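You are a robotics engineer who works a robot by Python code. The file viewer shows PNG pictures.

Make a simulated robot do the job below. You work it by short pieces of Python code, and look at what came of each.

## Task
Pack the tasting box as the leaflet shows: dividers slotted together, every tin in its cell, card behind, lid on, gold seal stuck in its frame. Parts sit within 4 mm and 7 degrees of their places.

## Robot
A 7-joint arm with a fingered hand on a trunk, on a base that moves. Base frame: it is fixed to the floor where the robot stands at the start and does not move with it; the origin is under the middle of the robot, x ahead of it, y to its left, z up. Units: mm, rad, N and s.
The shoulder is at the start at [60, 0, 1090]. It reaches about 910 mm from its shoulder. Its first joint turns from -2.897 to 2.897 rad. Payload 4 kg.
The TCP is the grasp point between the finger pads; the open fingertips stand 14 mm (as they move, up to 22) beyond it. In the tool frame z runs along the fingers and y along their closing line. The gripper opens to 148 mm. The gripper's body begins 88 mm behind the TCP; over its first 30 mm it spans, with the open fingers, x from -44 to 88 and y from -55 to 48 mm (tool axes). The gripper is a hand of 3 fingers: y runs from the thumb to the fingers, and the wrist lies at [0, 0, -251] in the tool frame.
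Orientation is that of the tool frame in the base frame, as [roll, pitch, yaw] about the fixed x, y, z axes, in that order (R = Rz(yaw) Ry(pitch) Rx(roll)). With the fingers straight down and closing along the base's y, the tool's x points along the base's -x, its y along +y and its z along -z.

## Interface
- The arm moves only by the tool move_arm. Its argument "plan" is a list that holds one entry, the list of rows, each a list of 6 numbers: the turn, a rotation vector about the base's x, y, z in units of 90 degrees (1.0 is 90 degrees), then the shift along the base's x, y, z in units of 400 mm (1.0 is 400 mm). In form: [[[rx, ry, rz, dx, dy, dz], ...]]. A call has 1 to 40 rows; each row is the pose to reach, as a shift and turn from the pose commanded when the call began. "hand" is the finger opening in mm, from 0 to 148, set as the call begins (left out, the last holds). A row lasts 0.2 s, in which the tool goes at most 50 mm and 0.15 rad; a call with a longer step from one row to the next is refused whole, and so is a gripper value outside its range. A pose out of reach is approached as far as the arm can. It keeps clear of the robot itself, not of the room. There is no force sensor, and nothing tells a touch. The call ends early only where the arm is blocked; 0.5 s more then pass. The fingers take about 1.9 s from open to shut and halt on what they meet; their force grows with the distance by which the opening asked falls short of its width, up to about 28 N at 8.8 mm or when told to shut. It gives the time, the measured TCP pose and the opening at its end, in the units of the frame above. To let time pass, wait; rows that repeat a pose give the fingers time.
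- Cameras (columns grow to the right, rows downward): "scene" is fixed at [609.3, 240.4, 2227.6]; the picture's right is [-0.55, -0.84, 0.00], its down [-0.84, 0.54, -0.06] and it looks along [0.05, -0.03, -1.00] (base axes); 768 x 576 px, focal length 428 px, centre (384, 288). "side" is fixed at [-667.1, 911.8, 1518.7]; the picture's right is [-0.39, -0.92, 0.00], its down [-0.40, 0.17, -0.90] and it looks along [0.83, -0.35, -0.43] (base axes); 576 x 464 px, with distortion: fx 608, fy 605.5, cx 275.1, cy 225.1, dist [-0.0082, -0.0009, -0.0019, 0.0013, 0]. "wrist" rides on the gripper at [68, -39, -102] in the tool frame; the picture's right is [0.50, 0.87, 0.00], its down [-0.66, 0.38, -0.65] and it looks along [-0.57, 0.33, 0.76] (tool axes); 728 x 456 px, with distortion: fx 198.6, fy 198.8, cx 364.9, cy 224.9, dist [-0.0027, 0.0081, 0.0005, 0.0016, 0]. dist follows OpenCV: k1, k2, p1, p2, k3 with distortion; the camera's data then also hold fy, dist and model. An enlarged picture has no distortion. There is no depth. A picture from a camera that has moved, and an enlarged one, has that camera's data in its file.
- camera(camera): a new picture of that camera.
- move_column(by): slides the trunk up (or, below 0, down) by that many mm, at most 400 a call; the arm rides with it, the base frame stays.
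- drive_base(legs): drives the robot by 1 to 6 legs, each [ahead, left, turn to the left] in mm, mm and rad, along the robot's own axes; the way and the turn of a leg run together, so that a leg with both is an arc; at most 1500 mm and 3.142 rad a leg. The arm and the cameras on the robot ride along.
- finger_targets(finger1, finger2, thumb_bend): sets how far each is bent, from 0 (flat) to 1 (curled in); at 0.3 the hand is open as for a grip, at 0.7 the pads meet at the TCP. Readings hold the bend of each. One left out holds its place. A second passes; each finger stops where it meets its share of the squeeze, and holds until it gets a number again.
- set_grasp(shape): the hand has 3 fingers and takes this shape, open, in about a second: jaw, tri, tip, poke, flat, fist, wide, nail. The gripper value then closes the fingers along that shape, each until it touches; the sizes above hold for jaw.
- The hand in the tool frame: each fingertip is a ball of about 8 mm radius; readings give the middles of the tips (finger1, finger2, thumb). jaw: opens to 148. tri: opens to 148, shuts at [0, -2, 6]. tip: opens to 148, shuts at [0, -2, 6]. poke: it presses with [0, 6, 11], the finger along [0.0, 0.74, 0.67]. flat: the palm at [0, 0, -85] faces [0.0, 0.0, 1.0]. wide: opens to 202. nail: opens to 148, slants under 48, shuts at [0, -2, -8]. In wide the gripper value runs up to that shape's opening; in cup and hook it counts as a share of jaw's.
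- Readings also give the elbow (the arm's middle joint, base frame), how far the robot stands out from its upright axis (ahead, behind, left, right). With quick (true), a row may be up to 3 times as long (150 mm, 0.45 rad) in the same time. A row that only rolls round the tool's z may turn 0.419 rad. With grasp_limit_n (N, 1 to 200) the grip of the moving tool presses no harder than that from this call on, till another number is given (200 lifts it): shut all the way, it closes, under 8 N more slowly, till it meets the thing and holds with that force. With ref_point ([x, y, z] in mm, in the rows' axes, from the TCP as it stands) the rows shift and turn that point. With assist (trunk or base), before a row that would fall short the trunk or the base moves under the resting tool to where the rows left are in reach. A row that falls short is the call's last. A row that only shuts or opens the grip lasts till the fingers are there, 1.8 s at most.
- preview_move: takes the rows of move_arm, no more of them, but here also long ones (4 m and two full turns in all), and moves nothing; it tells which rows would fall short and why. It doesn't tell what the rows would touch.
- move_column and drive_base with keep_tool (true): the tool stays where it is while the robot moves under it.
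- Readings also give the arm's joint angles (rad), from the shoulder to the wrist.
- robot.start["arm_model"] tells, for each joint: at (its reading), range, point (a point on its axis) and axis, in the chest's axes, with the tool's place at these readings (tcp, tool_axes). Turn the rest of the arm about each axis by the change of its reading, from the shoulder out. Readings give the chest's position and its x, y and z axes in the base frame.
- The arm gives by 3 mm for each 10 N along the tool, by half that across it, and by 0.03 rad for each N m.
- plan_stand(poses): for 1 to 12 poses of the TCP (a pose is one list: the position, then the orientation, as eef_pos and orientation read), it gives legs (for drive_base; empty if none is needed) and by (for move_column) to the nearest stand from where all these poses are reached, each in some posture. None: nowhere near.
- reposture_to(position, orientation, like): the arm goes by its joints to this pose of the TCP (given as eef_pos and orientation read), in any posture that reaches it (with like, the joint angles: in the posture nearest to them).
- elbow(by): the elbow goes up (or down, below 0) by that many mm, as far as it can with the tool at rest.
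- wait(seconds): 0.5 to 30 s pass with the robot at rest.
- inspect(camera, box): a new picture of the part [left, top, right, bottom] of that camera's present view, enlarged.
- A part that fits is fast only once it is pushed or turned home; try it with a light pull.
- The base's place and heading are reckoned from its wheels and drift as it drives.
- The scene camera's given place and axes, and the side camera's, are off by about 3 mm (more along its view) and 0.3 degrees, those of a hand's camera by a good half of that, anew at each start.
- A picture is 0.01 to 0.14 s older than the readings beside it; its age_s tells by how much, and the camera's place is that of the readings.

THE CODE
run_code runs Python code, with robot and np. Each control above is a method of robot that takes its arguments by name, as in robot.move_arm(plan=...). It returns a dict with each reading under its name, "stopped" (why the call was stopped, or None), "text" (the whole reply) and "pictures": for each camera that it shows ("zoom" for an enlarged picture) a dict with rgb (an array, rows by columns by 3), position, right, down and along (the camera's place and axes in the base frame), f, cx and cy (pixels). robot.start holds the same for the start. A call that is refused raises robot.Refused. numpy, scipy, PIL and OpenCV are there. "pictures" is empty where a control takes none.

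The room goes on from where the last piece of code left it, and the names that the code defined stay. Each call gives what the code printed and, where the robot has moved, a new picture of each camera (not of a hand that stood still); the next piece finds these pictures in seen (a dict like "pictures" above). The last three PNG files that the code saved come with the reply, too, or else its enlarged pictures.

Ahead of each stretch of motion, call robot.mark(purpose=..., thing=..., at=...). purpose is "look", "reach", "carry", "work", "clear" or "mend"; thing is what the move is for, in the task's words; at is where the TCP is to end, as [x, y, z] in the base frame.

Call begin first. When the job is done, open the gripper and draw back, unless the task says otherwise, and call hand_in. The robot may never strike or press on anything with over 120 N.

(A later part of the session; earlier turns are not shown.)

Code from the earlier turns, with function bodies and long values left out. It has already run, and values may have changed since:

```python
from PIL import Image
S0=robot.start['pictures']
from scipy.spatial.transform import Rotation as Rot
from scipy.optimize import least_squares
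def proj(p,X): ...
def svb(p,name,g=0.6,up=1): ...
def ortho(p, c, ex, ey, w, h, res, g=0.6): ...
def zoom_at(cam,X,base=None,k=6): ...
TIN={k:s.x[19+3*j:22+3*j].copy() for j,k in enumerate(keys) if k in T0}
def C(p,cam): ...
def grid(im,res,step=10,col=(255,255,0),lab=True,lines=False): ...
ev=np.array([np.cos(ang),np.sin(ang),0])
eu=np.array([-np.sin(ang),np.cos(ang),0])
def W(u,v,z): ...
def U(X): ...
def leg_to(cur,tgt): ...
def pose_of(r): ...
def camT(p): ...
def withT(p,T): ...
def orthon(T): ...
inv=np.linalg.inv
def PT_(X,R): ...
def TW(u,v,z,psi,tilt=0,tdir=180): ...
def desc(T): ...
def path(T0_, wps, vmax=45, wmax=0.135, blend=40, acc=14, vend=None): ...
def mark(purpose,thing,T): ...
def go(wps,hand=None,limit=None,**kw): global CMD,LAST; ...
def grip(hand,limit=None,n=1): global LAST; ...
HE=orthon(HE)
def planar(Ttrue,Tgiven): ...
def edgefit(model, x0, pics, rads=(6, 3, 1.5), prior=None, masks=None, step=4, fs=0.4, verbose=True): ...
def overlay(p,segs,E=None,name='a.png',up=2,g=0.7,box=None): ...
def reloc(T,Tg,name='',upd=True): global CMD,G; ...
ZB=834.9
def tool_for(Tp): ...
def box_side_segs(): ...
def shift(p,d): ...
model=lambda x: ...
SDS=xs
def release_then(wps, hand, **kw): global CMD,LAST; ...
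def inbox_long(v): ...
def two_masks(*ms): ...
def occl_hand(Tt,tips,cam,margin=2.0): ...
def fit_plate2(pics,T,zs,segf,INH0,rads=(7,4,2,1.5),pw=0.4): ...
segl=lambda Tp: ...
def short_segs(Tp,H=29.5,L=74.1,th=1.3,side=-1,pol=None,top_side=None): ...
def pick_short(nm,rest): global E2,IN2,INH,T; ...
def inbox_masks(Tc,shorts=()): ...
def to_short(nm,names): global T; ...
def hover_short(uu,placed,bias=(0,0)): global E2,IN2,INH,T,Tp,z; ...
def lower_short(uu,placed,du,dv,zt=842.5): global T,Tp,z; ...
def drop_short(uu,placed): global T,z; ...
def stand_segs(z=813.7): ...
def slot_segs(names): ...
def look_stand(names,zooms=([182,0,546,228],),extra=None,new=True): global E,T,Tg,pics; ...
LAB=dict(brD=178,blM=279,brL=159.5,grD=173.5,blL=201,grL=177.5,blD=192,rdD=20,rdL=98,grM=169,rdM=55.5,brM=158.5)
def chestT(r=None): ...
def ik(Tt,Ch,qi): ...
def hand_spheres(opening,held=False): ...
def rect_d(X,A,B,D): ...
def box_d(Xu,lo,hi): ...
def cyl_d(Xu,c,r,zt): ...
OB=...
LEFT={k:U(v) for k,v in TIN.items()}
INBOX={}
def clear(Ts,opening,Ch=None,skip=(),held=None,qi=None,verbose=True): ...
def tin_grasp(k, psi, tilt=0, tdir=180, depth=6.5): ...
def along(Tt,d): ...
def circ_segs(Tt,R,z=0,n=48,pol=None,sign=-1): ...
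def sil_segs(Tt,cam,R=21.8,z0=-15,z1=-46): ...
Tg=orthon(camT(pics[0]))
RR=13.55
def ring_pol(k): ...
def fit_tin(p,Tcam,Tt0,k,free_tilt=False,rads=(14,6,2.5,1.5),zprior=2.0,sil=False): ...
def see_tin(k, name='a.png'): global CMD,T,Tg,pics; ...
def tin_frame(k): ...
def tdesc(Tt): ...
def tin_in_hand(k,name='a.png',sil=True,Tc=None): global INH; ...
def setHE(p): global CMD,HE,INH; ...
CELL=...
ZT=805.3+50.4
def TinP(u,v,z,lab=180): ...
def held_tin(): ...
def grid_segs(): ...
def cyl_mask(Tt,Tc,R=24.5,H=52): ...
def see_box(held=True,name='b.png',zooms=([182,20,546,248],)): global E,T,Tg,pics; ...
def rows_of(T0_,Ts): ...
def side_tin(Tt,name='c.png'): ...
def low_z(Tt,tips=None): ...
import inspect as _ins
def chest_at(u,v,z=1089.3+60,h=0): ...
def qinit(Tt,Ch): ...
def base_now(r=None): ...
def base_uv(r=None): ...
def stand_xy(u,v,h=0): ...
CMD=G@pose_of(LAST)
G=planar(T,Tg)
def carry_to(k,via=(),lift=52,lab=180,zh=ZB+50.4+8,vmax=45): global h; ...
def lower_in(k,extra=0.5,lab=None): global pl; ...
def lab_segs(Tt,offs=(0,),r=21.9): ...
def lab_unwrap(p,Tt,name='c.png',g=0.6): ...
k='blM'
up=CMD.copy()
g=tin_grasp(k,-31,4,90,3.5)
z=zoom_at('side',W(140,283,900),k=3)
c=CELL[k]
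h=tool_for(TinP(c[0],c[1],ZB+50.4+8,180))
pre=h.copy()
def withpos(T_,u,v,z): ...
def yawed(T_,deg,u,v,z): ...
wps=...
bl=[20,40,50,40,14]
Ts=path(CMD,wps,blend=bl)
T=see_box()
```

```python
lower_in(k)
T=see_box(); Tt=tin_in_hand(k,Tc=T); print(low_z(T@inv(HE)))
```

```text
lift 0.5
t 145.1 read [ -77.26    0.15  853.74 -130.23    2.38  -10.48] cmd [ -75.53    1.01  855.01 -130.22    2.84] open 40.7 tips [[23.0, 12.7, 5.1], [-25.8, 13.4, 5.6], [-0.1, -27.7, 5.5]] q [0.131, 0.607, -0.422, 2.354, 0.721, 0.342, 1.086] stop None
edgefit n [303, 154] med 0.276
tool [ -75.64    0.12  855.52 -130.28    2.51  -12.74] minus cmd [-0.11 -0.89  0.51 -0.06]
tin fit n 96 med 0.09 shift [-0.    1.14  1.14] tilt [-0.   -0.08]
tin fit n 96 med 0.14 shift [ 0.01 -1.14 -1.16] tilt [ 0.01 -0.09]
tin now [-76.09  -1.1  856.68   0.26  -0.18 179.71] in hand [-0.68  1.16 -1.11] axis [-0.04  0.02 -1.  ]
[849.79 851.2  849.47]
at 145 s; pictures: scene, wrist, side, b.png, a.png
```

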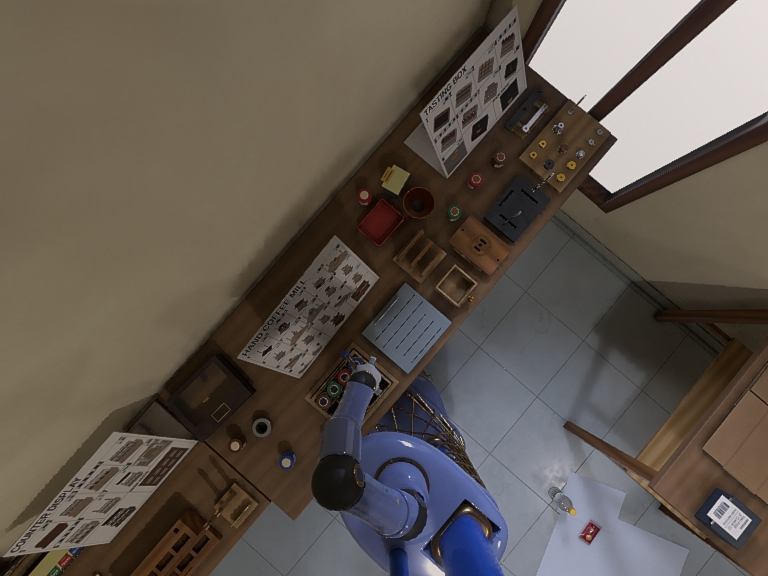

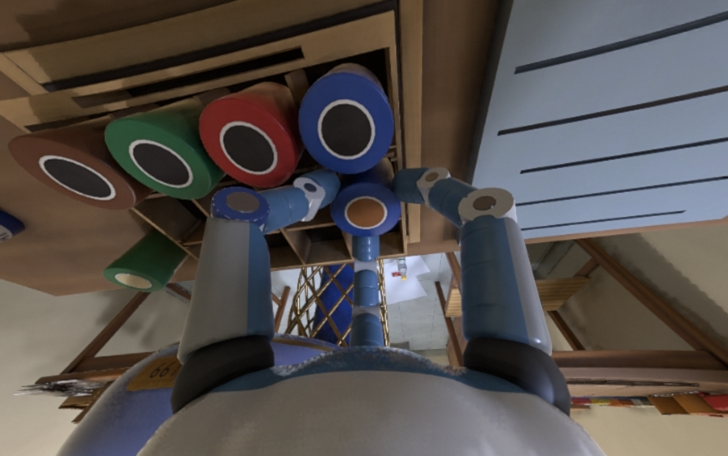

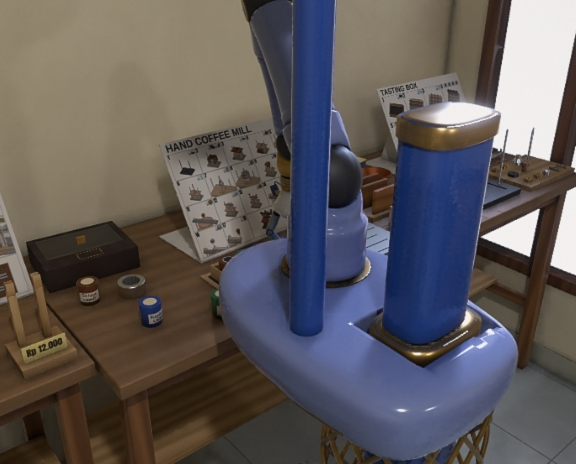

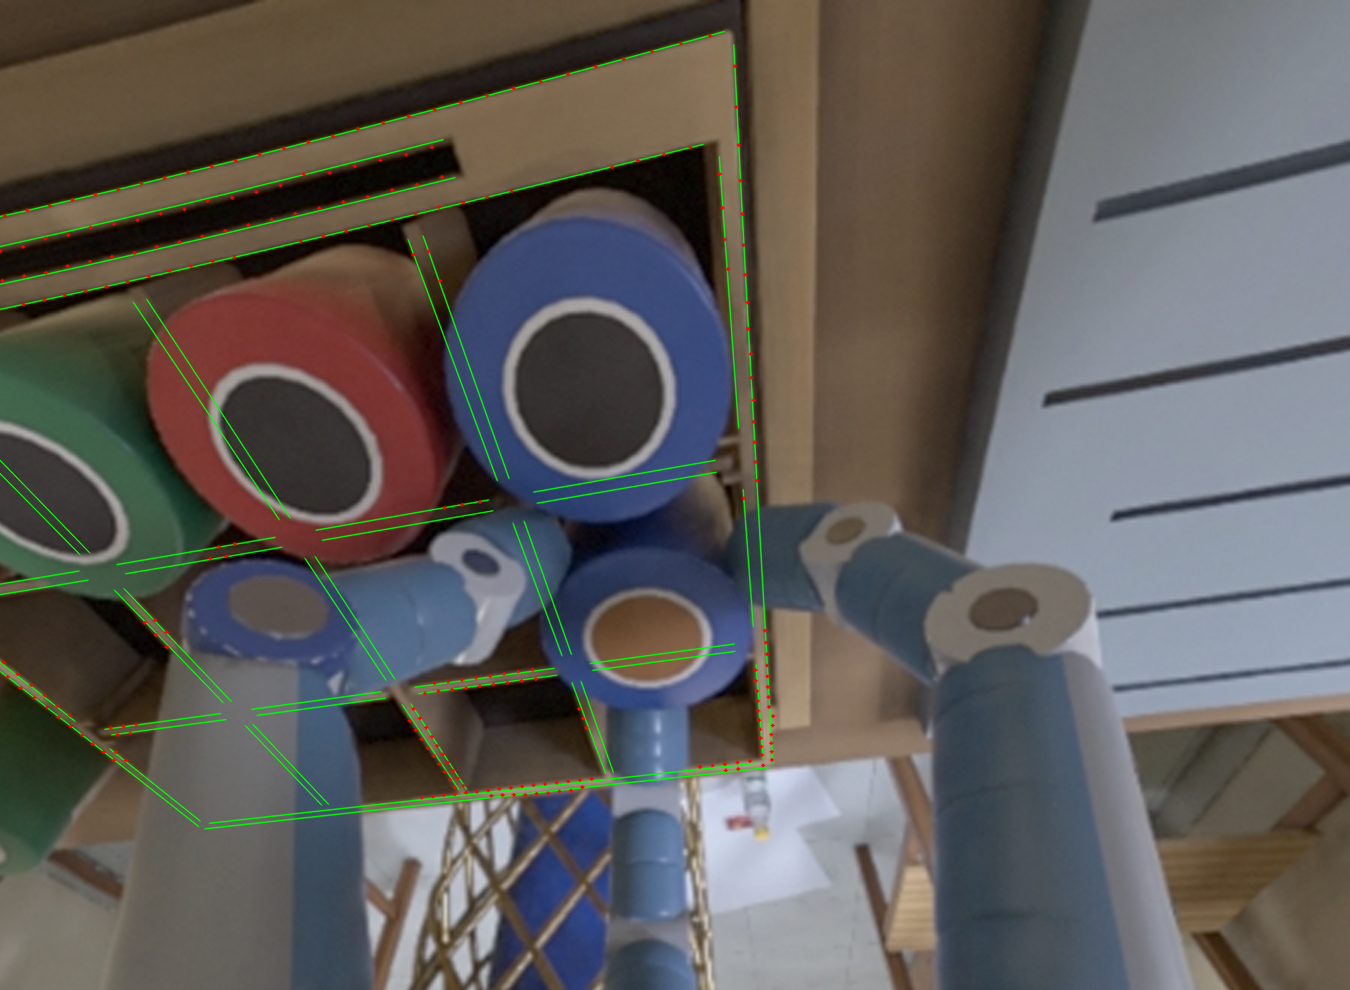

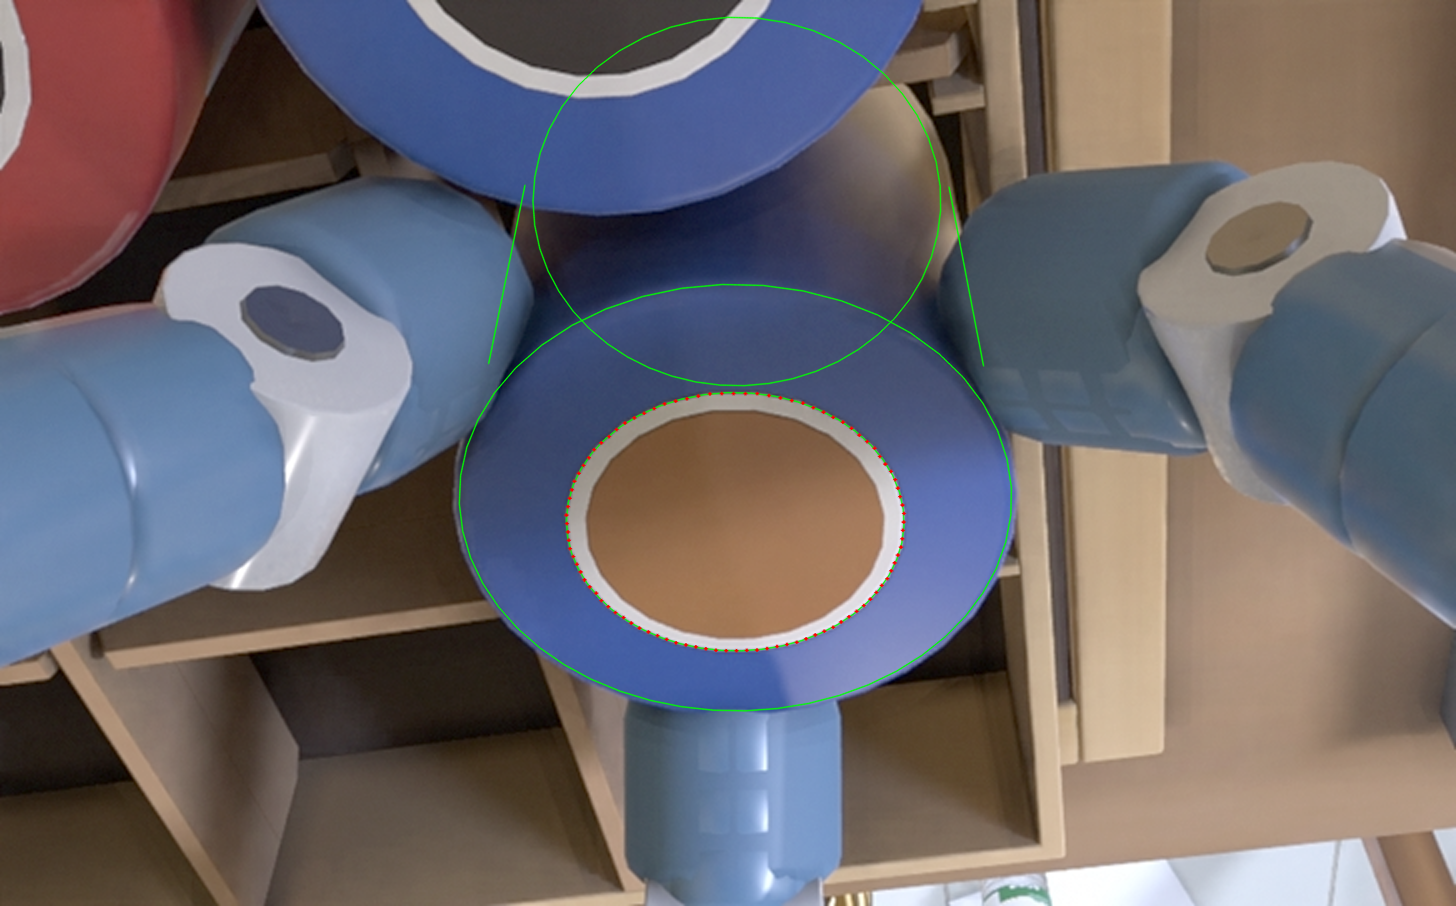

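```python
INBOX[k]=CELL[k]; reloc(T,Tg,'placed blM')
def sim_pair(k,ppsi,t,td,Ch,depth=4.0,op=62,skip=()):
    g=tin_grasp(k,ppsi+LAB[k]-180,t,td,depth); I=inv(g)@tin_frame(k)
    print(k,'place psi',ppsi,'lean',t,td,'| grasp:',end=' ')
    clear([along(g,-40),along(g,-20),g],op,Ch,skip=(k,),qi=qinit(g,Ch))
    pl=TinP(*CELL[k],ZT)@inv(I); tips=[[25,14.5,5],[-25,14.5,5],[0,-29,5]]; lift=max(0.5,ZB+11.5-low_z(pl,tips).min()); pl[2,3]+=lift
    print('      place lift',round(lift,1),end=' '); clear([pl],46,Ch,skip=(k,'box'),qi=qinit(pl,Ch))
sv_in=dict(INBOX); sv_left=dict(LEFT)
for ub in (-440,-460):
    ChB=chest_at(ub,-396); print('--- stand',ub)
    for kk,opts in [('rdM',[(135,0,0),(135,4,150)]),('grM',[(135,0,0)]),('brM',[(135,0,0),(135,4,136),(135,7,136)]),('rdL',[(135,17,178),(135,19,178),(-135,18,178)])]:
        for o in opts: sim_pair(kk,*o,ChB)
        LEFT.pop(kk); INBOX[kk]=CELL[kk]
    INBOX.clear(); INBOX.update(sv_in); LEFT.clear(); LEFT.update(sv_left)
```

```text
vision [ -75.64    0.12  855.52 -130.28    2.51  -12.74] | minus cmd [-0.11 -0.89  0.51 -0.06]
--- stand -440
rdM place psi 135 lean 0 0 | grasp: ik err 0.0 q4 min 1.15 q7 -0.81 -0.81 []
      place lift 0.5 ik err 0.0 q4 min 1.49 q7 -1.47 -1.47 [((2.3, 0, 43), 'blM'), ((2.3, 0, 43), 'rdD'), ((3.6, 0, 41), 'blD'), ((8.3, 0, 26), 'grD')]
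rdM place psi 135 lean 4 150 | grasp: ik err 0.0 q4 min 1.26 q7 -0.82 -0.82 []
      place lift 0.5 ik err 0.0 q4 min 1.55 q7 -1.55 -1.55 [((1.3, 0, 39), 'blD'), ((1.8, 0, 42), 'blM'), ((2.4, 0, 43), 'rdD'), ((8.7, 0, 26), 'grD')]
grM place psi 135 lean 0 0 | grasp: ik err 0.0 q4 min 1.58 q7 -2.6 -2.6 [((-6.2, 2, 14), 'plate'), ((22.8, 2, 24), 'hopper')]
      place lift 0.5 ik err 0.0 q4 min 1.26 q7 -1.41 -1.41 [((2.3, 0, 43), 'grD'), ((2.3, 0, 43), 'rdM'), ((3.6, 0, 41), 'rdD'), ((8.2, 0, 26), 'brD')]
brM place psi 135 lean 0 0 | grasp: ik err 0.0 q4 min 0.56 q7 -2.75 -2.75 []
      place lift 0.5 ik err 0.0 q4 min 0.98 q7 -1.36 -1.36 [((2.2, 0, 43), 'grM'), ((2.3, 0, 43), 'brD'), ((3.6, 0, 41), 'grD')]
brM place psi 135 lean 4 136 | grasp: ik err 0.0 q4 min 0.79 q7 -2.75 -2.75 []
      place lift 0.5 ik err 0.0 q4 min 1.0 q7 -1.29 -1.29 [((2.1, 0, 43), 'grM'), ((2.4, 0, 43), 'brD'), ((4.4, 0, 42), 'grD')]
brM place psi 135 lean 7 136 | grasp: ik err 0.0 q4 min 0.92 q7 -2.75 -2.75 [((27.7, 2, 14), 'table')]
      place lift 0.5 ik err 0.0 q4 min 1.01 q7 -1.24 -1.24 [((2.0, 0, 43), 'grM'), ((2.6, 0, 44), 'brD'), ((5.0, 0, 42), 'grD')]
rdL place psi 135 lean 17 178 | grasp: ik err 0.0 q4 min 0.55 q7 -1.04 -1.04 [((4.6, 2, 36), 'pad'), ((5.0, 2, 41), 'tray'), ((19.2, 2, 44), 'table')]
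      place lift 8.3 ik err 0.0 q4 min 1.91 q7 -1.82 -1.82 [((-1.7, 0, 39), 'blM'), ((1.7, 0, 44), 'rdM'), ((14.0, 0, 28), 'grM')]
rdL place psi 135 lean 19 178 | grasp: ik err 0.0 q4 min 0.68 q7 -1.05 -1.04 [((3.8, 2, 34), 'pad'), ((3.8, 2, 41), 'tray'), ((17.3, 2, 44), 'table')]
      place lift 10.0 ik err 0.0 q4 min 1.94 q7 -1.9 -1.9 [((-2.0, 0, 38), 'blM'), ((1.6, 0, 44), 'rdM'), ((14.9, 0, 28), 'grM')]
rdL place psi -135 lean 18 178 | grasp: ik err 0.0 q4 min 0.62 q7 -2.61 -2.61 [((-10.2, 2, 12), 'tray'), ((16.1, 2, 14), 'table'), ((24.5, 2, 4), 'pad')]
      place lift 10.2 ik err 0.0 q4 min 1.93 q7 -3.0 -3.0 [((3.0, 0, 44), 'rdM'), ((5.1, 0, 9), 'blM'), ((8.8, 0, 44), 'grM')]
--- stand -460
rdM place psi 135 lean 0 0 | grasp: ik err 0.0 q4 min 1.22 q7 -0.78 -0.78 []
      place lift 0.5 ik err 0.0 q4 min 1.41 q7 -1.44 -1.44 [((2.3, 0, 43), 'blM'), ((2.3, 0, 43), 'rdD'), ((3.6, 0, 41), 'blD'), ((8.3, 0, 26), 'grD')]
rdM place psi 135 lean 4 150 | grasp: ik err 0.0 q4 min 1.33 q7 -0.79 -0.79 []
      place lift 0.5 ik err 0.0 q4 min 1.47 q7 -1.52 -1.52 [((1.3, 0, 39), 'blD'), ((1.8, 0, 42), 'blM'), ((2.4, 0, 43), 'rdD'), ((8.7, 0, 26), 'grD')]
grM place psi 135 lean 0 0 | grasp: ik err 0.0 q4 min 1.62 q7 -2.57 -2.57 [((-6.2, 2, 14), 'plate'), ((22.8, 2, 24), 'hopper')]
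      place lift 0.5 ik err 0.0 q4 min 1.16 q7 -1.39 -1.39 [((2.3, 0, 43), 'grD'), ((2.3, 0, 43), 'rdM'), ((3.6, 0, 41), 'rdD'), ((8.2, 0, 26), 'brD')]
brM place psi 135 lean 0 0 | grasp: ik err 0.0 q4 min 0.75 q7 -2.73 -2.73 []
      place lift 0.5 ik err 0.0 q4 min 0.82 q7 -1.35 -1.35 [((2.2, 0, 43), 'grM'), ((2.3, 0, 43), 'brD'), ((3.6, 0, 41), 'grD')]
brM place psi 135 lean 4 136 | grasp: ik err 0.0 q4 min 0.92 q7 -2.73 -2.73 []
      place lift 0.5 ik err 0.0 q4 min 0.85 q7 -1.28 -1.28 [((2.1, 0, 43), 'grM'), ((2.4, 0, 43), 'brD'), ((4.4, 0, 42), 'grD')]
brM place psi 135 lean 7 136 | grasp: ik err 0.0 q4 min 1.03 q7 -2.73 -2.73 [((27.7, 2, 14), 'table')]
      place lift 0.5 ik err 0.0 q4 min 0.86 q7 -1.23 -1.23 [((2.0, 0, 43), 'grM'), ((2.6, 0, 44), 'brD'), ((5.0, 0, 42), 'grD')]
rdL place psi 135 lean 17 178 | grasp: ik err 0.0 q4 min 0.58 q7 -1.0 -1.0 [((4.6, 2, 36), 'pad'), ((5.0, 2, 41), 'tray'), ((19.2, 2, 44), 'table')]
      place lift 8.3 ik err 0.0 q4 min 1.85 q7 -1.76 -1.76 [((-1.7, 0, 39), 'blM'), ((1.7, 0, 44), 'rdM'), ((14.0, 0, 28), 'grM')]
rdL place psi 135 lean 19 178 | grasp: ik err 0.0 q4 min 0.7 q7 -1.01 -1.0 [((3.8, 2, 34), 'pad'), ((3.8, 2, 41), 'tray'), ((17.3, 2, 44), 'table')]
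      place lift 10.0 ik err 0.0 q4 min 1.88 q7 -1.84 -1.84 [((-2.0, 0, 38), 'blM'), ((1.6, 0, 44), 'rdM'), ((14.9, 0, 28), 'grM')]
rdL place psi -135 lean 18 178 | grasp: ik err 0.0 q4 min 0.65 q7 -2.57 -2.57 [((-10.2, 2, 12), 'tray'), ((16.1, 2, 14), 'table'), ((24.5, 2, 4), 'pad')]
      place lift 10.2 ik err 0.0 q4 min 1.87 q7 -3.0 -3.0 [((3.0, 0, 44), 'rdM'), ((5.1, 0, 9), 'blM'), ((8.8, 0, 44), 'grM')]
at 145 s; pictures: none, as the robot has not moved
```

```python
z=C(zoom_at('scene',W(-660,110,840),k=6),'scene')
im=ortho(z,W(-660,110,845),-eu,-ev,300,260,0.3); Image.fromarray(grid(im,0.3,10)).save('a.png')
z2=C(zoom_at('side',W(-660,110,840),k=6),'side'); svb(z2,'b.png',0.7,2)
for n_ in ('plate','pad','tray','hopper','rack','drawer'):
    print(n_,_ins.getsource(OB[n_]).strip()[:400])
```

```text
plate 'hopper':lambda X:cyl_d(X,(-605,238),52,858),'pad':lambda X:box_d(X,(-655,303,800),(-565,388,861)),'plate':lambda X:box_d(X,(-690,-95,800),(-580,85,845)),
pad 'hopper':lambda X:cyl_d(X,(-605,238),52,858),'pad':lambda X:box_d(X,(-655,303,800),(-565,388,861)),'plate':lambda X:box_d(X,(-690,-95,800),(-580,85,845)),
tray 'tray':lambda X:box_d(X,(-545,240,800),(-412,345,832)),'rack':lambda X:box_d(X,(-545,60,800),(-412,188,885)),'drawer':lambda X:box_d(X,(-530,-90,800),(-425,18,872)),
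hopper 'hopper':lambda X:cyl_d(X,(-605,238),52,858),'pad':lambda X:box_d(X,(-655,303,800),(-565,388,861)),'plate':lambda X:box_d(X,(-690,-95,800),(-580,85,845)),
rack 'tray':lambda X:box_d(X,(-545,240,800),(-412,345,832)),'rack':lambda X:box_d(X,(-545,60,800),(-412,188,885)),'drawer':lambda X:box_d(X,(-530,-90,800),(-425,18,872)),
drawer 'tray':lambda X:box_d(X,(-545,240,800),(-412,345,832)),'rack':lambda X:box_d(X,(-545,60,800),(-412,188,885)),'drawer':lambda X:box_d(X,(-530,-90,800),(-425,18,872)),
at 145 s; pictures: a.png, b.png
```

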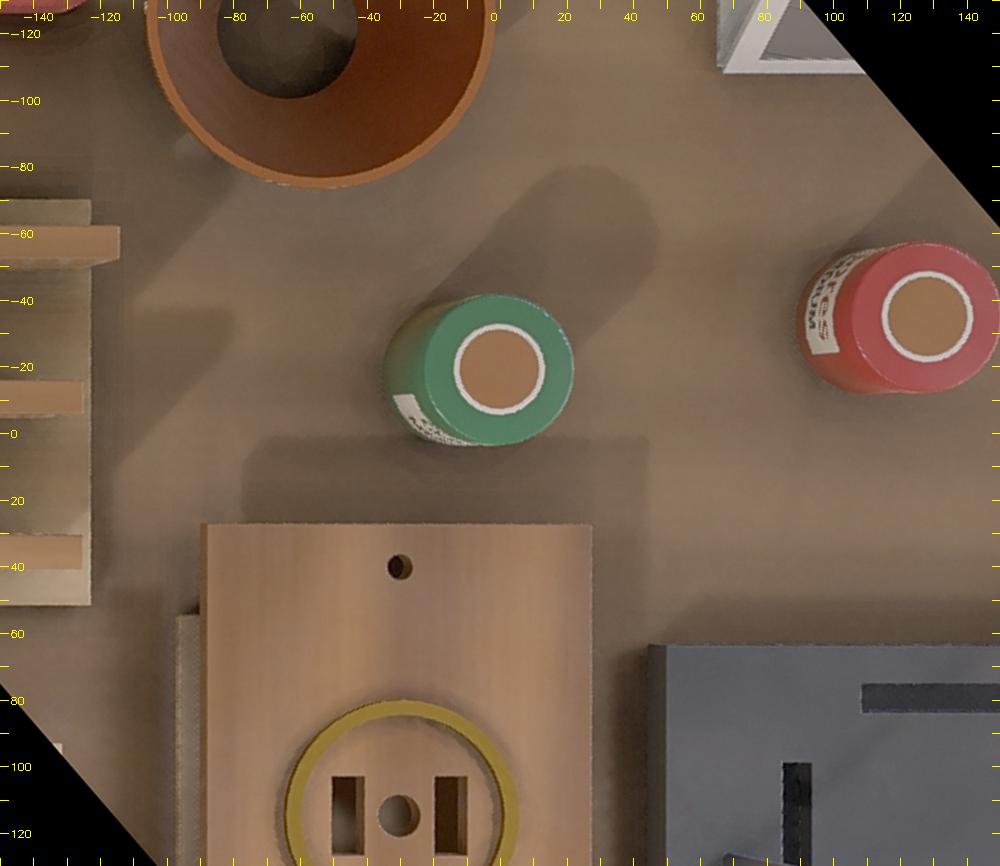

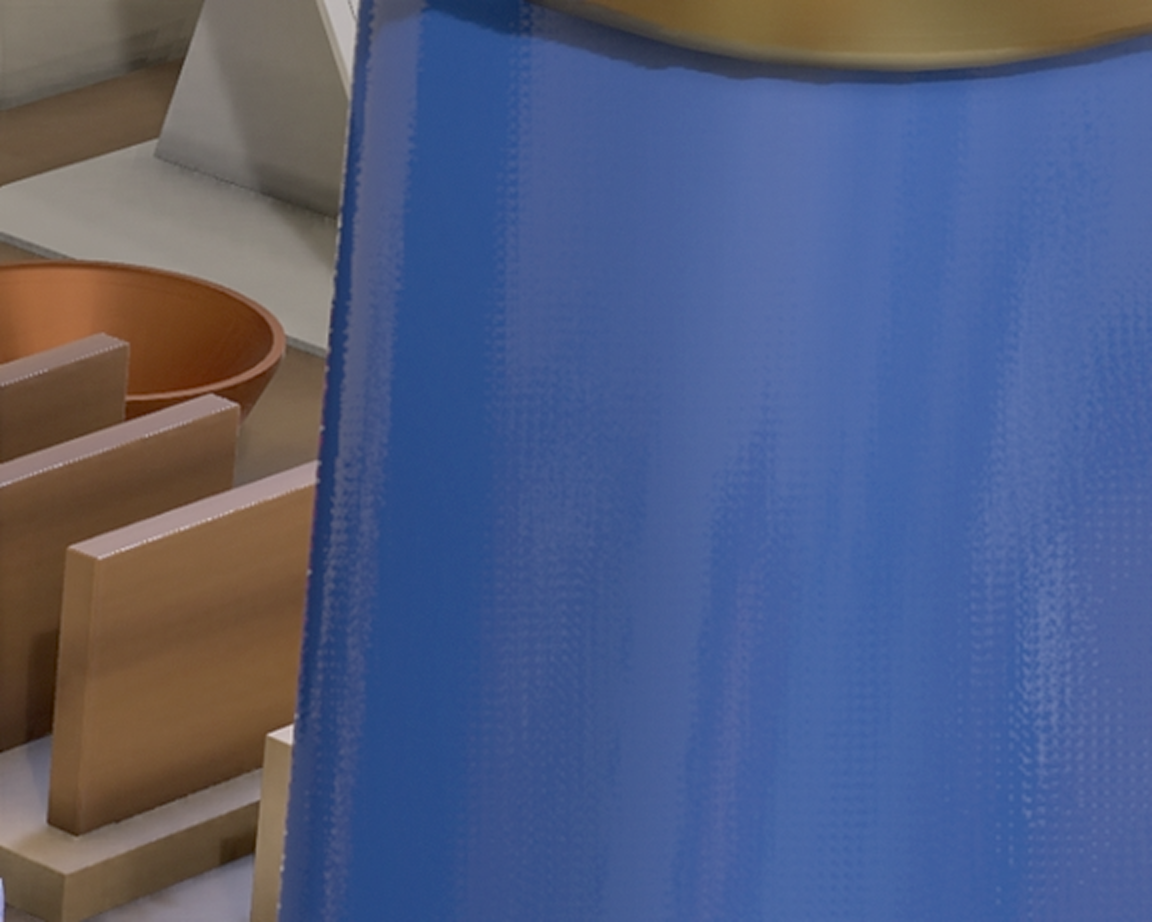

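```python
up=CMD.copy(); up[2,3]+=32
tr=TW(-76,70,950,-75,0,0)
wps=[(up,22),tr]; Ts=path(CMD,wps,blend=15); clear(Ts,56,skip=('blM',))
b=base_uv(); print(b)
for du,dv in [(-160,-82),(-260,-82),(-360,-82),(-460,-82),(-532,-82),(-550,-82)]:
    print(du,end=' '); clear([withpos(tr,-76+du,70+dv,950)],56,chest_at(b[0]+du,b[1]+dv))
mark('clear','blue medium tin',up); grip(51)
go(wps,blend=15)
z=zoom_at('scene',W(0,0,850),k=6); svb(z,'c.png',0.6,1)
```

```text
ik err 0.0 q4 min 2.16 q7 0.88 1.74 [((2.7, 0, 44), 'rdD'), ((5.9, 0, 44), 'blD'), ((14.0, 0, 44), 'box')]
[  79.05 -320.67   -0.26]
-160 ik err 0.0 q4 min 2.18 q7 0.84 0.84 []
-260 ik err 0.0 q4 min 2.18 q7 0.84 0.84 []
-360 ik err 0.0 q4 min 2.18 q7 0.84 0.84 []
-460 ik err 0.0 q4 min 2.18 q7 0.84 0.84 []
-532 ik err 0.0 q4 min 2.18 q7 0.84 0.84 []
-550 ik err 0.0 q4 min 2.18 q7 0.84 0.84 []
t 146.3 read [ -77.58   -2.39  854.47 -130.41    2.33   -9.95] cmd [ -75.64    0.12  855.52 -130.28    2.51] open 49.2 tips [[29.1, 15.4, 5.8], [-29.1, 16.2, 6.2], [-1.6, -32.9, 5.7]] q [0.133, 0.607, -0.421, 2.354, 0.721, 0.342, 1.084] stop None
t 148.8 read [-77.12  69.2  947.97 -75.02   0.09 104.98] cmd [-76.  70. 950. -75.   0.] open 49.8 tips [[28.9, 16.0, 5.7], [-29.1, 16.2, 6.2], [-1.6, -32.9, 5.7]] q [0.065, 0.407, -0.421, 2.169, 0.286, 0.614, 0.613] stop None
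at 149 s; pictures: scene, wrist, side, c.png
```

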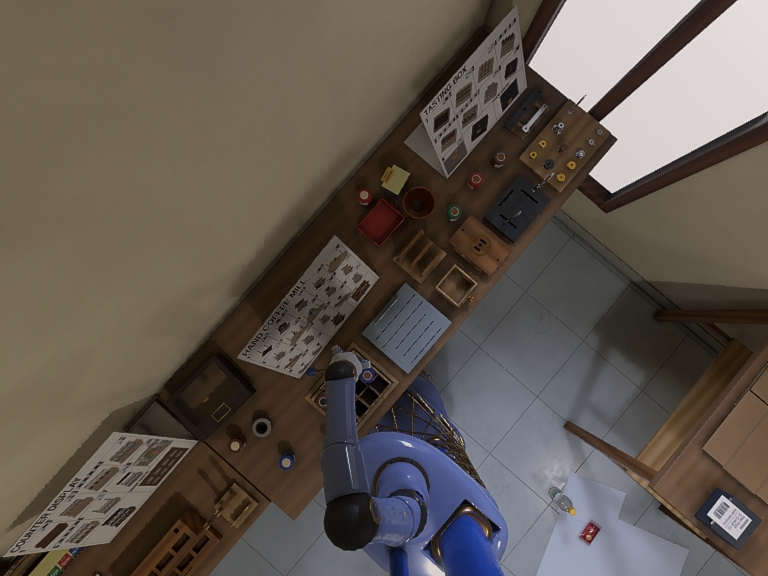

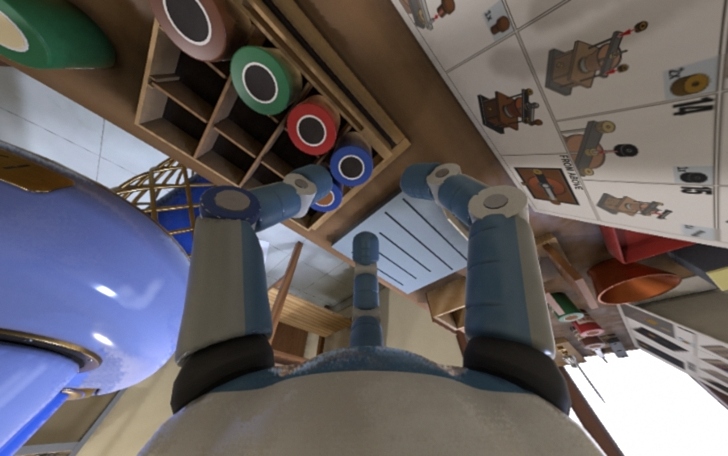

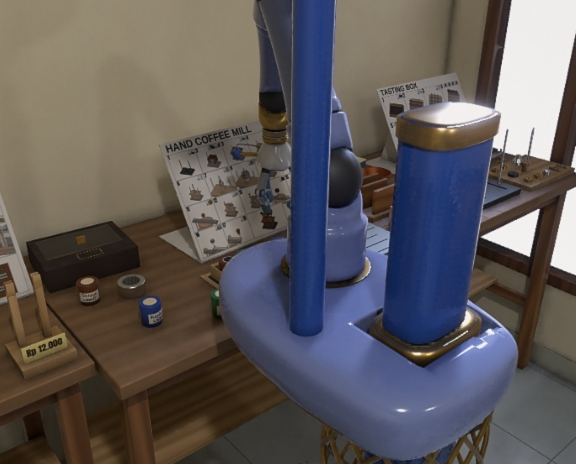

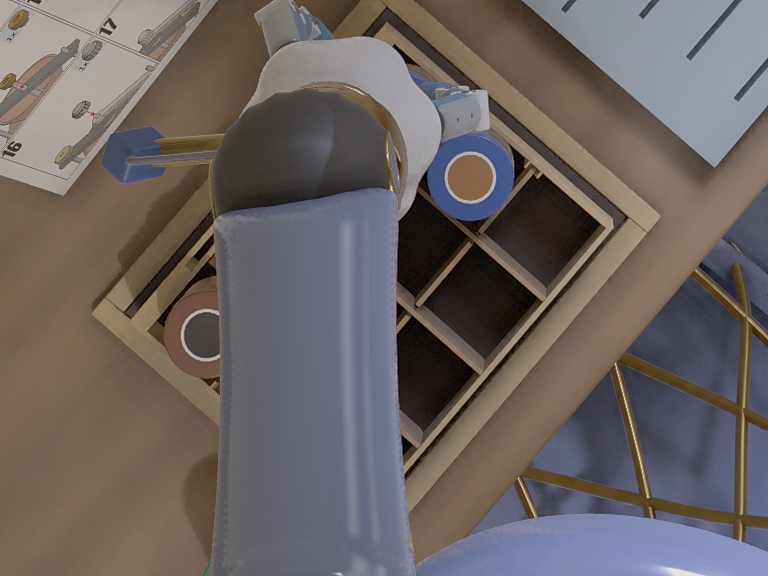

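```python
k='rdM'; g=tin_grasp(k,10.5,0,0,4.0)
mark('reach','red medium tin',along(g,-40))
b0=base_now(); hd=base_uv()[2]; w1=stand_xy(-70,-401,hd); w2=stand_xy(-452,-401,hd)
legs=[leg_to(b0,w1),leg_to(w1,w2)]; print(legs)
TOOL_IN_CHEST=inv(chestT())@CMD
r=robot.drive_base(legs=legs); LAST=r; print(r['stopped'],r['time'],r['robot x, y, heading'],r['stands out']); print(base_uv())
STAND=3; CMD=chestT()@TOOL_IN_CHEST; print(desc(CMD),desc(G@pose_of(LAST)))
```

```text
[[-79.64405078418426, -149.42092033353063, 0.0], [1.748068033568515, -381.9960003169536, 0.0]]
None 153.1 [183.9, -88.0, 0.243] [477.0, 338.0, 337.0, 294.0]
[-445.67 -407.79   -1.18]
[-607.62  -13.32  949.12  -75.96    0.02   74.84] [-606.65  -15.07  948.57  -76.05    0.18 -177.23]
at 153 s; pictures: scene, wrist, side
```

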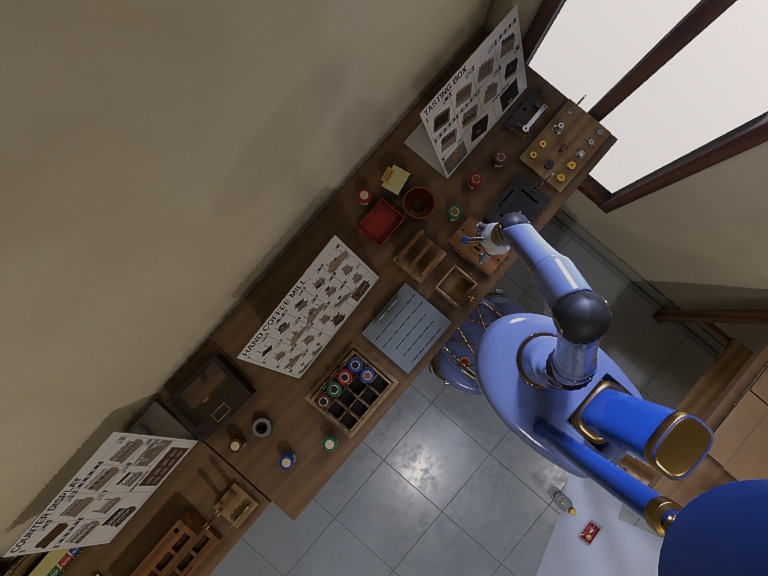

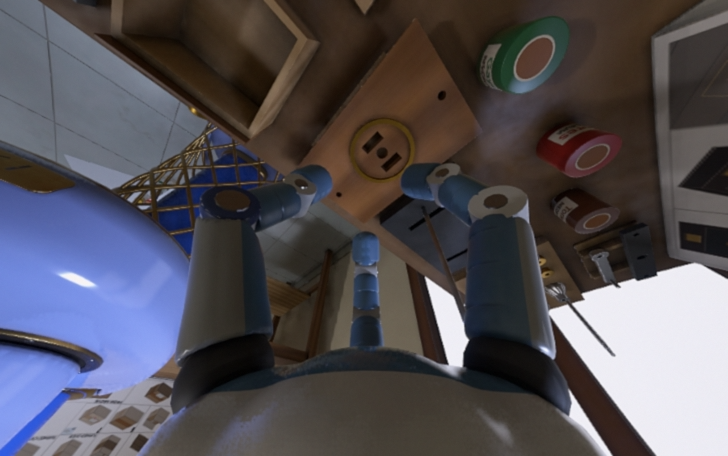

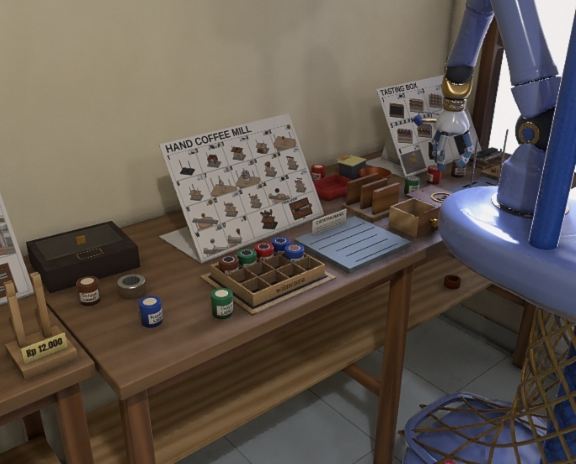

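```python
w=robot.camera(camera='wrist')['pictures']['wrist']; Tg=orthon(camT(w)); Tc=CMD@HE
zs_=[zoom_at('wrist',TIN[kk],base=withT(w,Tc),k=4) for kk in ('grM','rdM','brM')]
ims=[]
for kk,z_ in zip(('grM','rdM','brM'),zs_):
    Tt=tin_frame(kk); overlay(withT(z_,Tc),circ_segs(Tt,RR)+circ_segs(Tt,22.2,-1)+lab_segs(Tt),None,'t.png',up=1); ims.append(np.array(Image.open('t.png')))
Image.fromarray(np.vstack(ims)).save('a.png')
z=shift(C(zoom_at('side',W(0,20,850),k=5),'side'),SDS); sg=[]
for kk,c in INBOX.items(): Tt=TinP(c[0],c[1],855.3); sg+=circ_segs(Tt,RR)+lab_segs(Tt)
overlay(z,sg,None,'b.png',up=2)
```

```text
at 153 s; pictures: t.png, a.png, b.png
```

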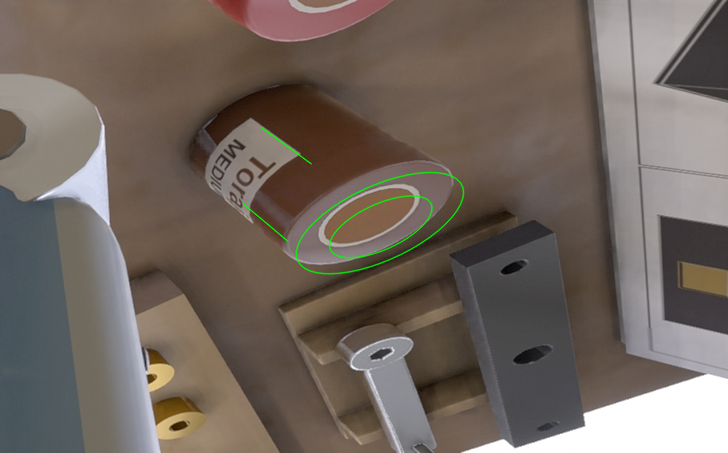

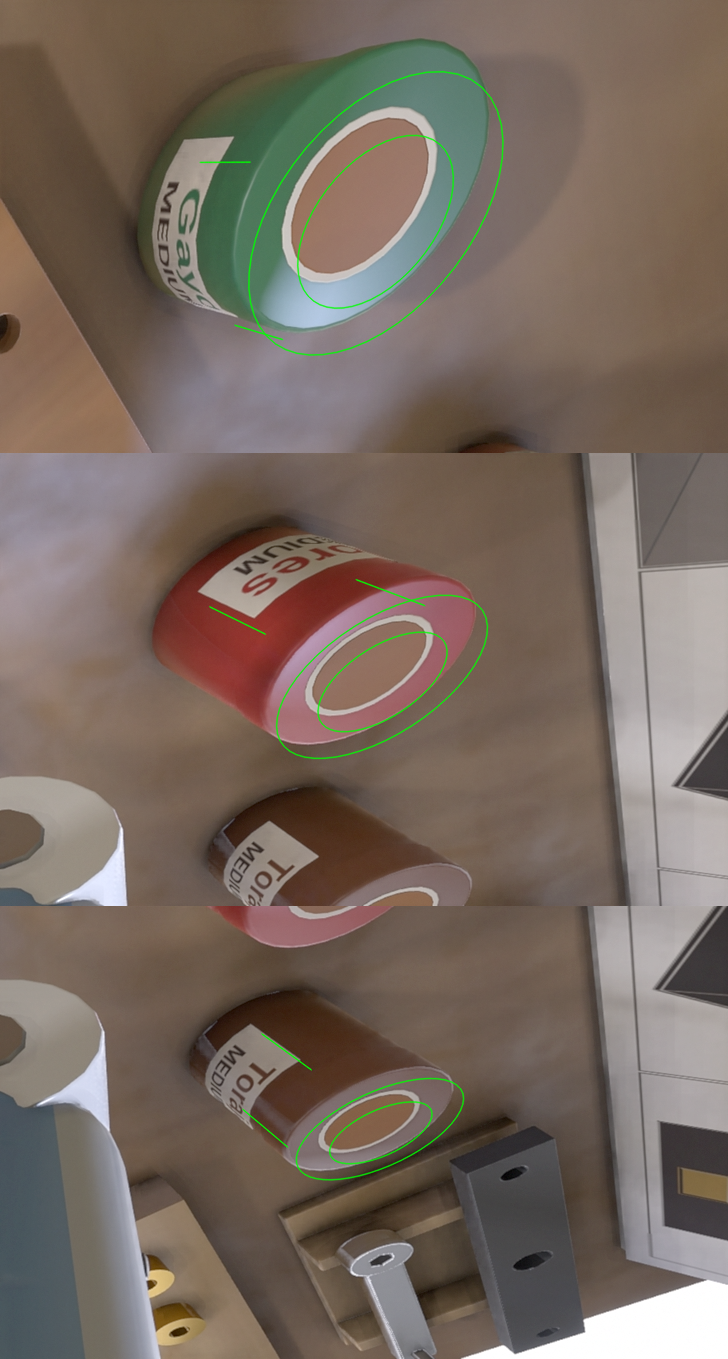

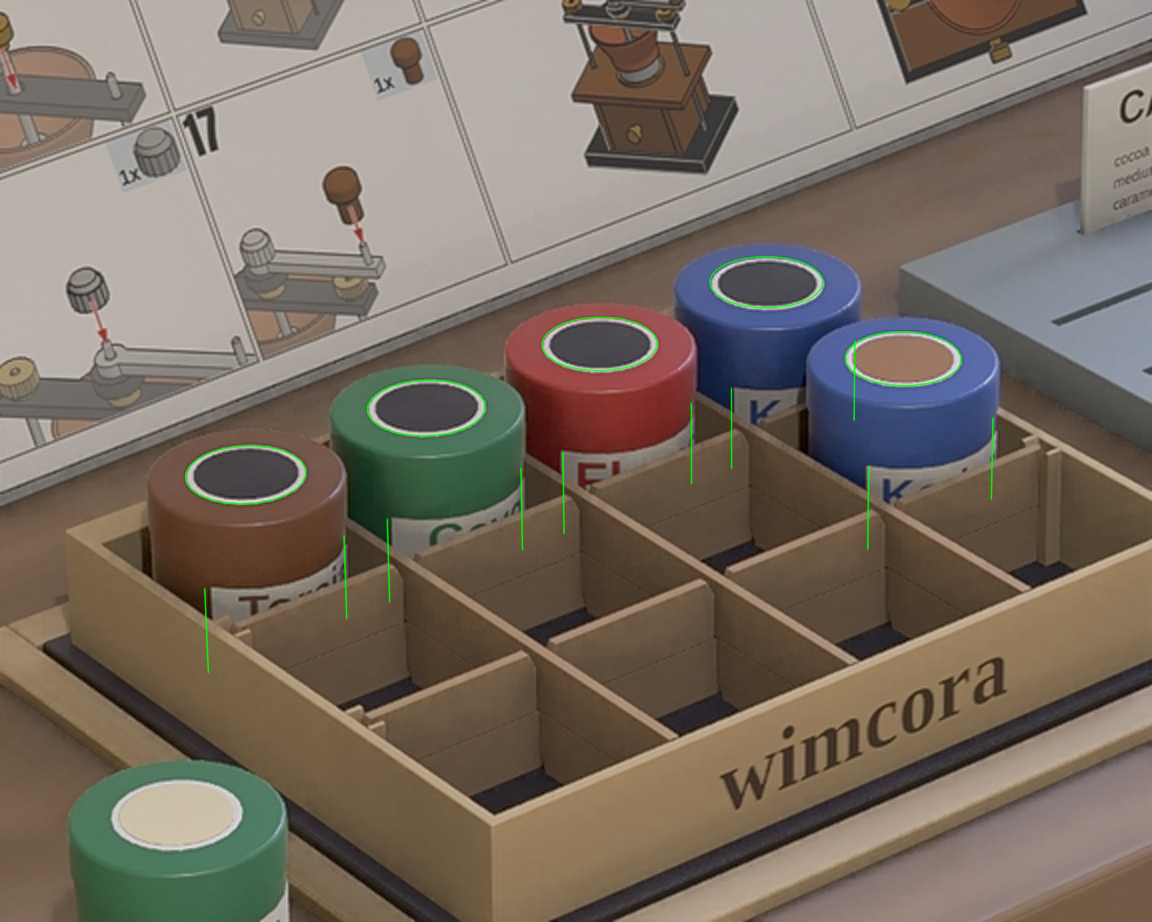

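```python
ks=('grM','rdM','brM'); px=[(361,193),(369,211),(371,215)]
def Tpl(x,Tc=Tc):
    D=np.eye(4); D[:3,:3]=Rot.from_rotvec([x[4] if len(x)>4 else 0,x[5] if len(x)>4 else 0,x[3]]).as_matrix(); D[:3,3]=Tc[:3,3]-D[:3,:3]@Tc[:3,3]+x[:3]; return D@Tc
s=least_squares(lambda x:np.r_[np.concatenate([proj(withT(z_,Tpl(x)),TIN[kk])-np.array(p_) for kk,z_,p_ in zip(ks,zs_,px)]),x[2]/1.0],np.zeros(4)); print(s.x,s.fun)
sg=sum([circ_segs(tin_frame(kk),RR,pol=ring_pol(kk)) for kk in ks],[])
x,E,s=edgefit(lambda x:([withT(p_,Tpl(x)) for p_ in zs_],sg),np.r_[s.x,0,0],zs_,(4,2,1.5),prior=lambda x:np.r_[x[2]/0.5,x[4]/0.001,x[5]/0.001]); print(x)
T=Tpl(x); G=planar(T,Tg); reloc(T,Tg,'B2'); print(base_uv())
ims=[]
for kk,z_ in zip(ks,zs_): ims.append(lab_unwrap(withT(z_,T),tin_frame(kk),'t.png')[:360])
Image.fromarray(np.vstack(ims)).save('t.png')
# plate height from the wrist and overhead pictures
w2_=withT(zoom_at('wrist',W(-660,83,835),base=withT(w,T),k=3),T); svb(w2_,'a.png',0.7,1)
for zz in (825,830,835,840,845):
    sc=C(S0['scene'],'scene'); X0=W(-687.5,82.5,845); d=X0-sc['position']; X=sc['position']+d*(zz-sc['position'][2])/d[2]; print(zz,U(X),proj(w2_,X))
```

```text
[ 1.08 -7.18  1.27  0.  ] [-0.73 -0.11  1.77  0.38 -1.03 -0.03  1.27]
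edgefit n [96, 126, 114] med 0.179
[ 0.2  -6.75  2.67  0.01  0.   -0.  ]
vision [-614.13  -14.31  951.41  -75.66    0.27 -145.89] | minus cmd [-6.51 -0.99  2.29  0.3 ]
[-457.01 -409.87   -0.81]
825 [-693.82   82.43  825.  ] [402.06 296.37]
830 [-692.24   82.44  830.  ] [406.32 297.13]
835 [-690.66   82.46  835.  ] [410.77 297.93]
840 [-689.08   82.48  840.  ] [415.42 298.76]
845 [-687.5   82.5  845. ] [420.29 299.63]
at 153 s; pictures: t.png, a.png
```

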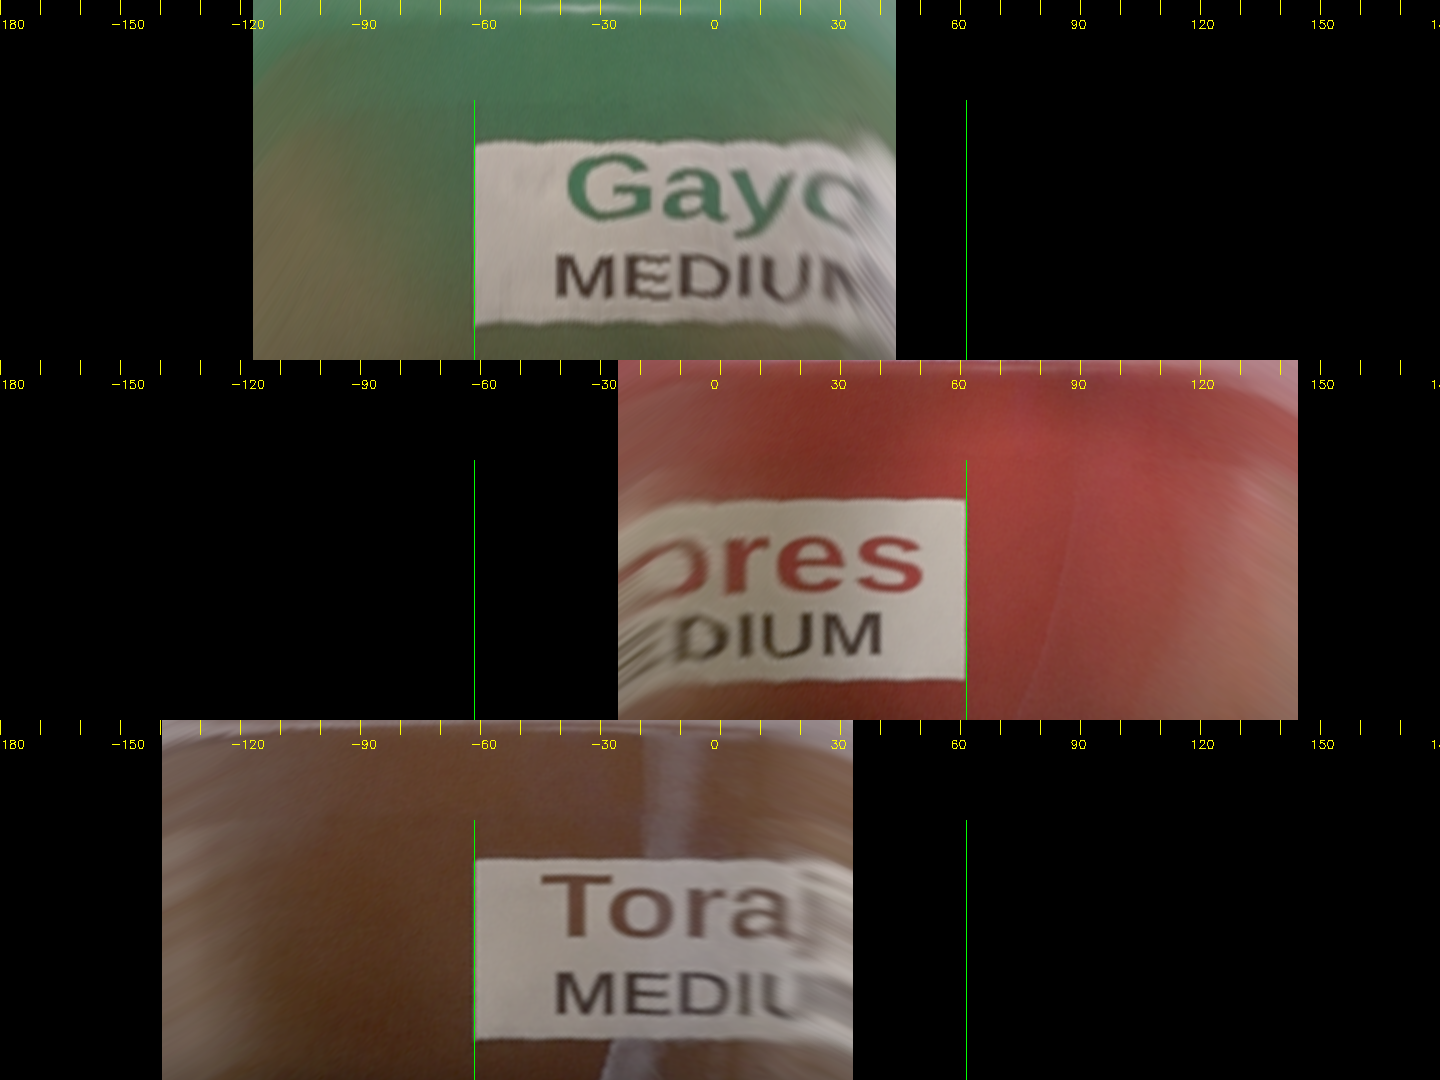

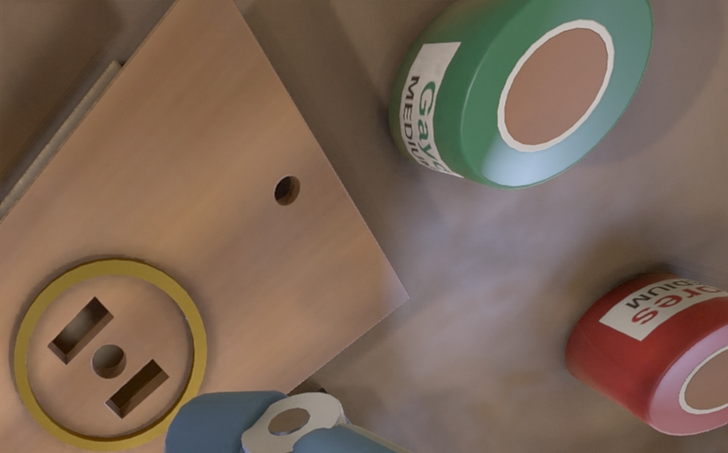

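```python
OB['plate']=lambda X:np.minimum(box_d(X,(-691,-95,800),(-575,83,833.5)),cyl_d(X,(-634,-5),36,842))
g=tin_grasp(k,10.5,0,0,3.8); h=along(g,-40)
wps=[TW(-655,110,935,-42),TW(-778,143,903,6),(h,16)]; bl=[60,10]
Ts=path(CMD,wps,blend=bl); clear(Ts+[g],62,skip=(k,))
mark('reach','red medium tin',g)
go(wps,blend=bl,hand=62)
T=see_tin(k); reloc(T,Tg,'hover rdM')
```

```text
ik err 0.0 q4 min 1.14 q7 -0.77 0.81 []
t 156.3 read [-790.36  142.1   891.66   10.43    0.11   42.55] cmd [-785.97  144.84  892.1    10.5     0.  ] open 61.2 tips [[33.6, 18.6, 6.5], [-33.5, 19.1, 6.4], [-0.1, -39.1, 5.8]] q [0.569, 1.021, -0.016, 1.148, 0.014, 0.972, -0.78] stop None
tin fit n 96 med 0.07 shift [ 3.52 -2.26  2.54] tilt [-0.01 -0.01]
tin fit n 96 med 0.13 shift [-0.99  1.14 -2.61] tilt [-0.02  0.02]
tin offset [ 2.54 -1.12 -0.07]
vision [-788.51  145.95  892.17   10.5     0.   -102.67] | minus cmd [-2.54  1.12  0.07  0.  ]
at 156 s; pictures: scene, wrist, side, a.png
```

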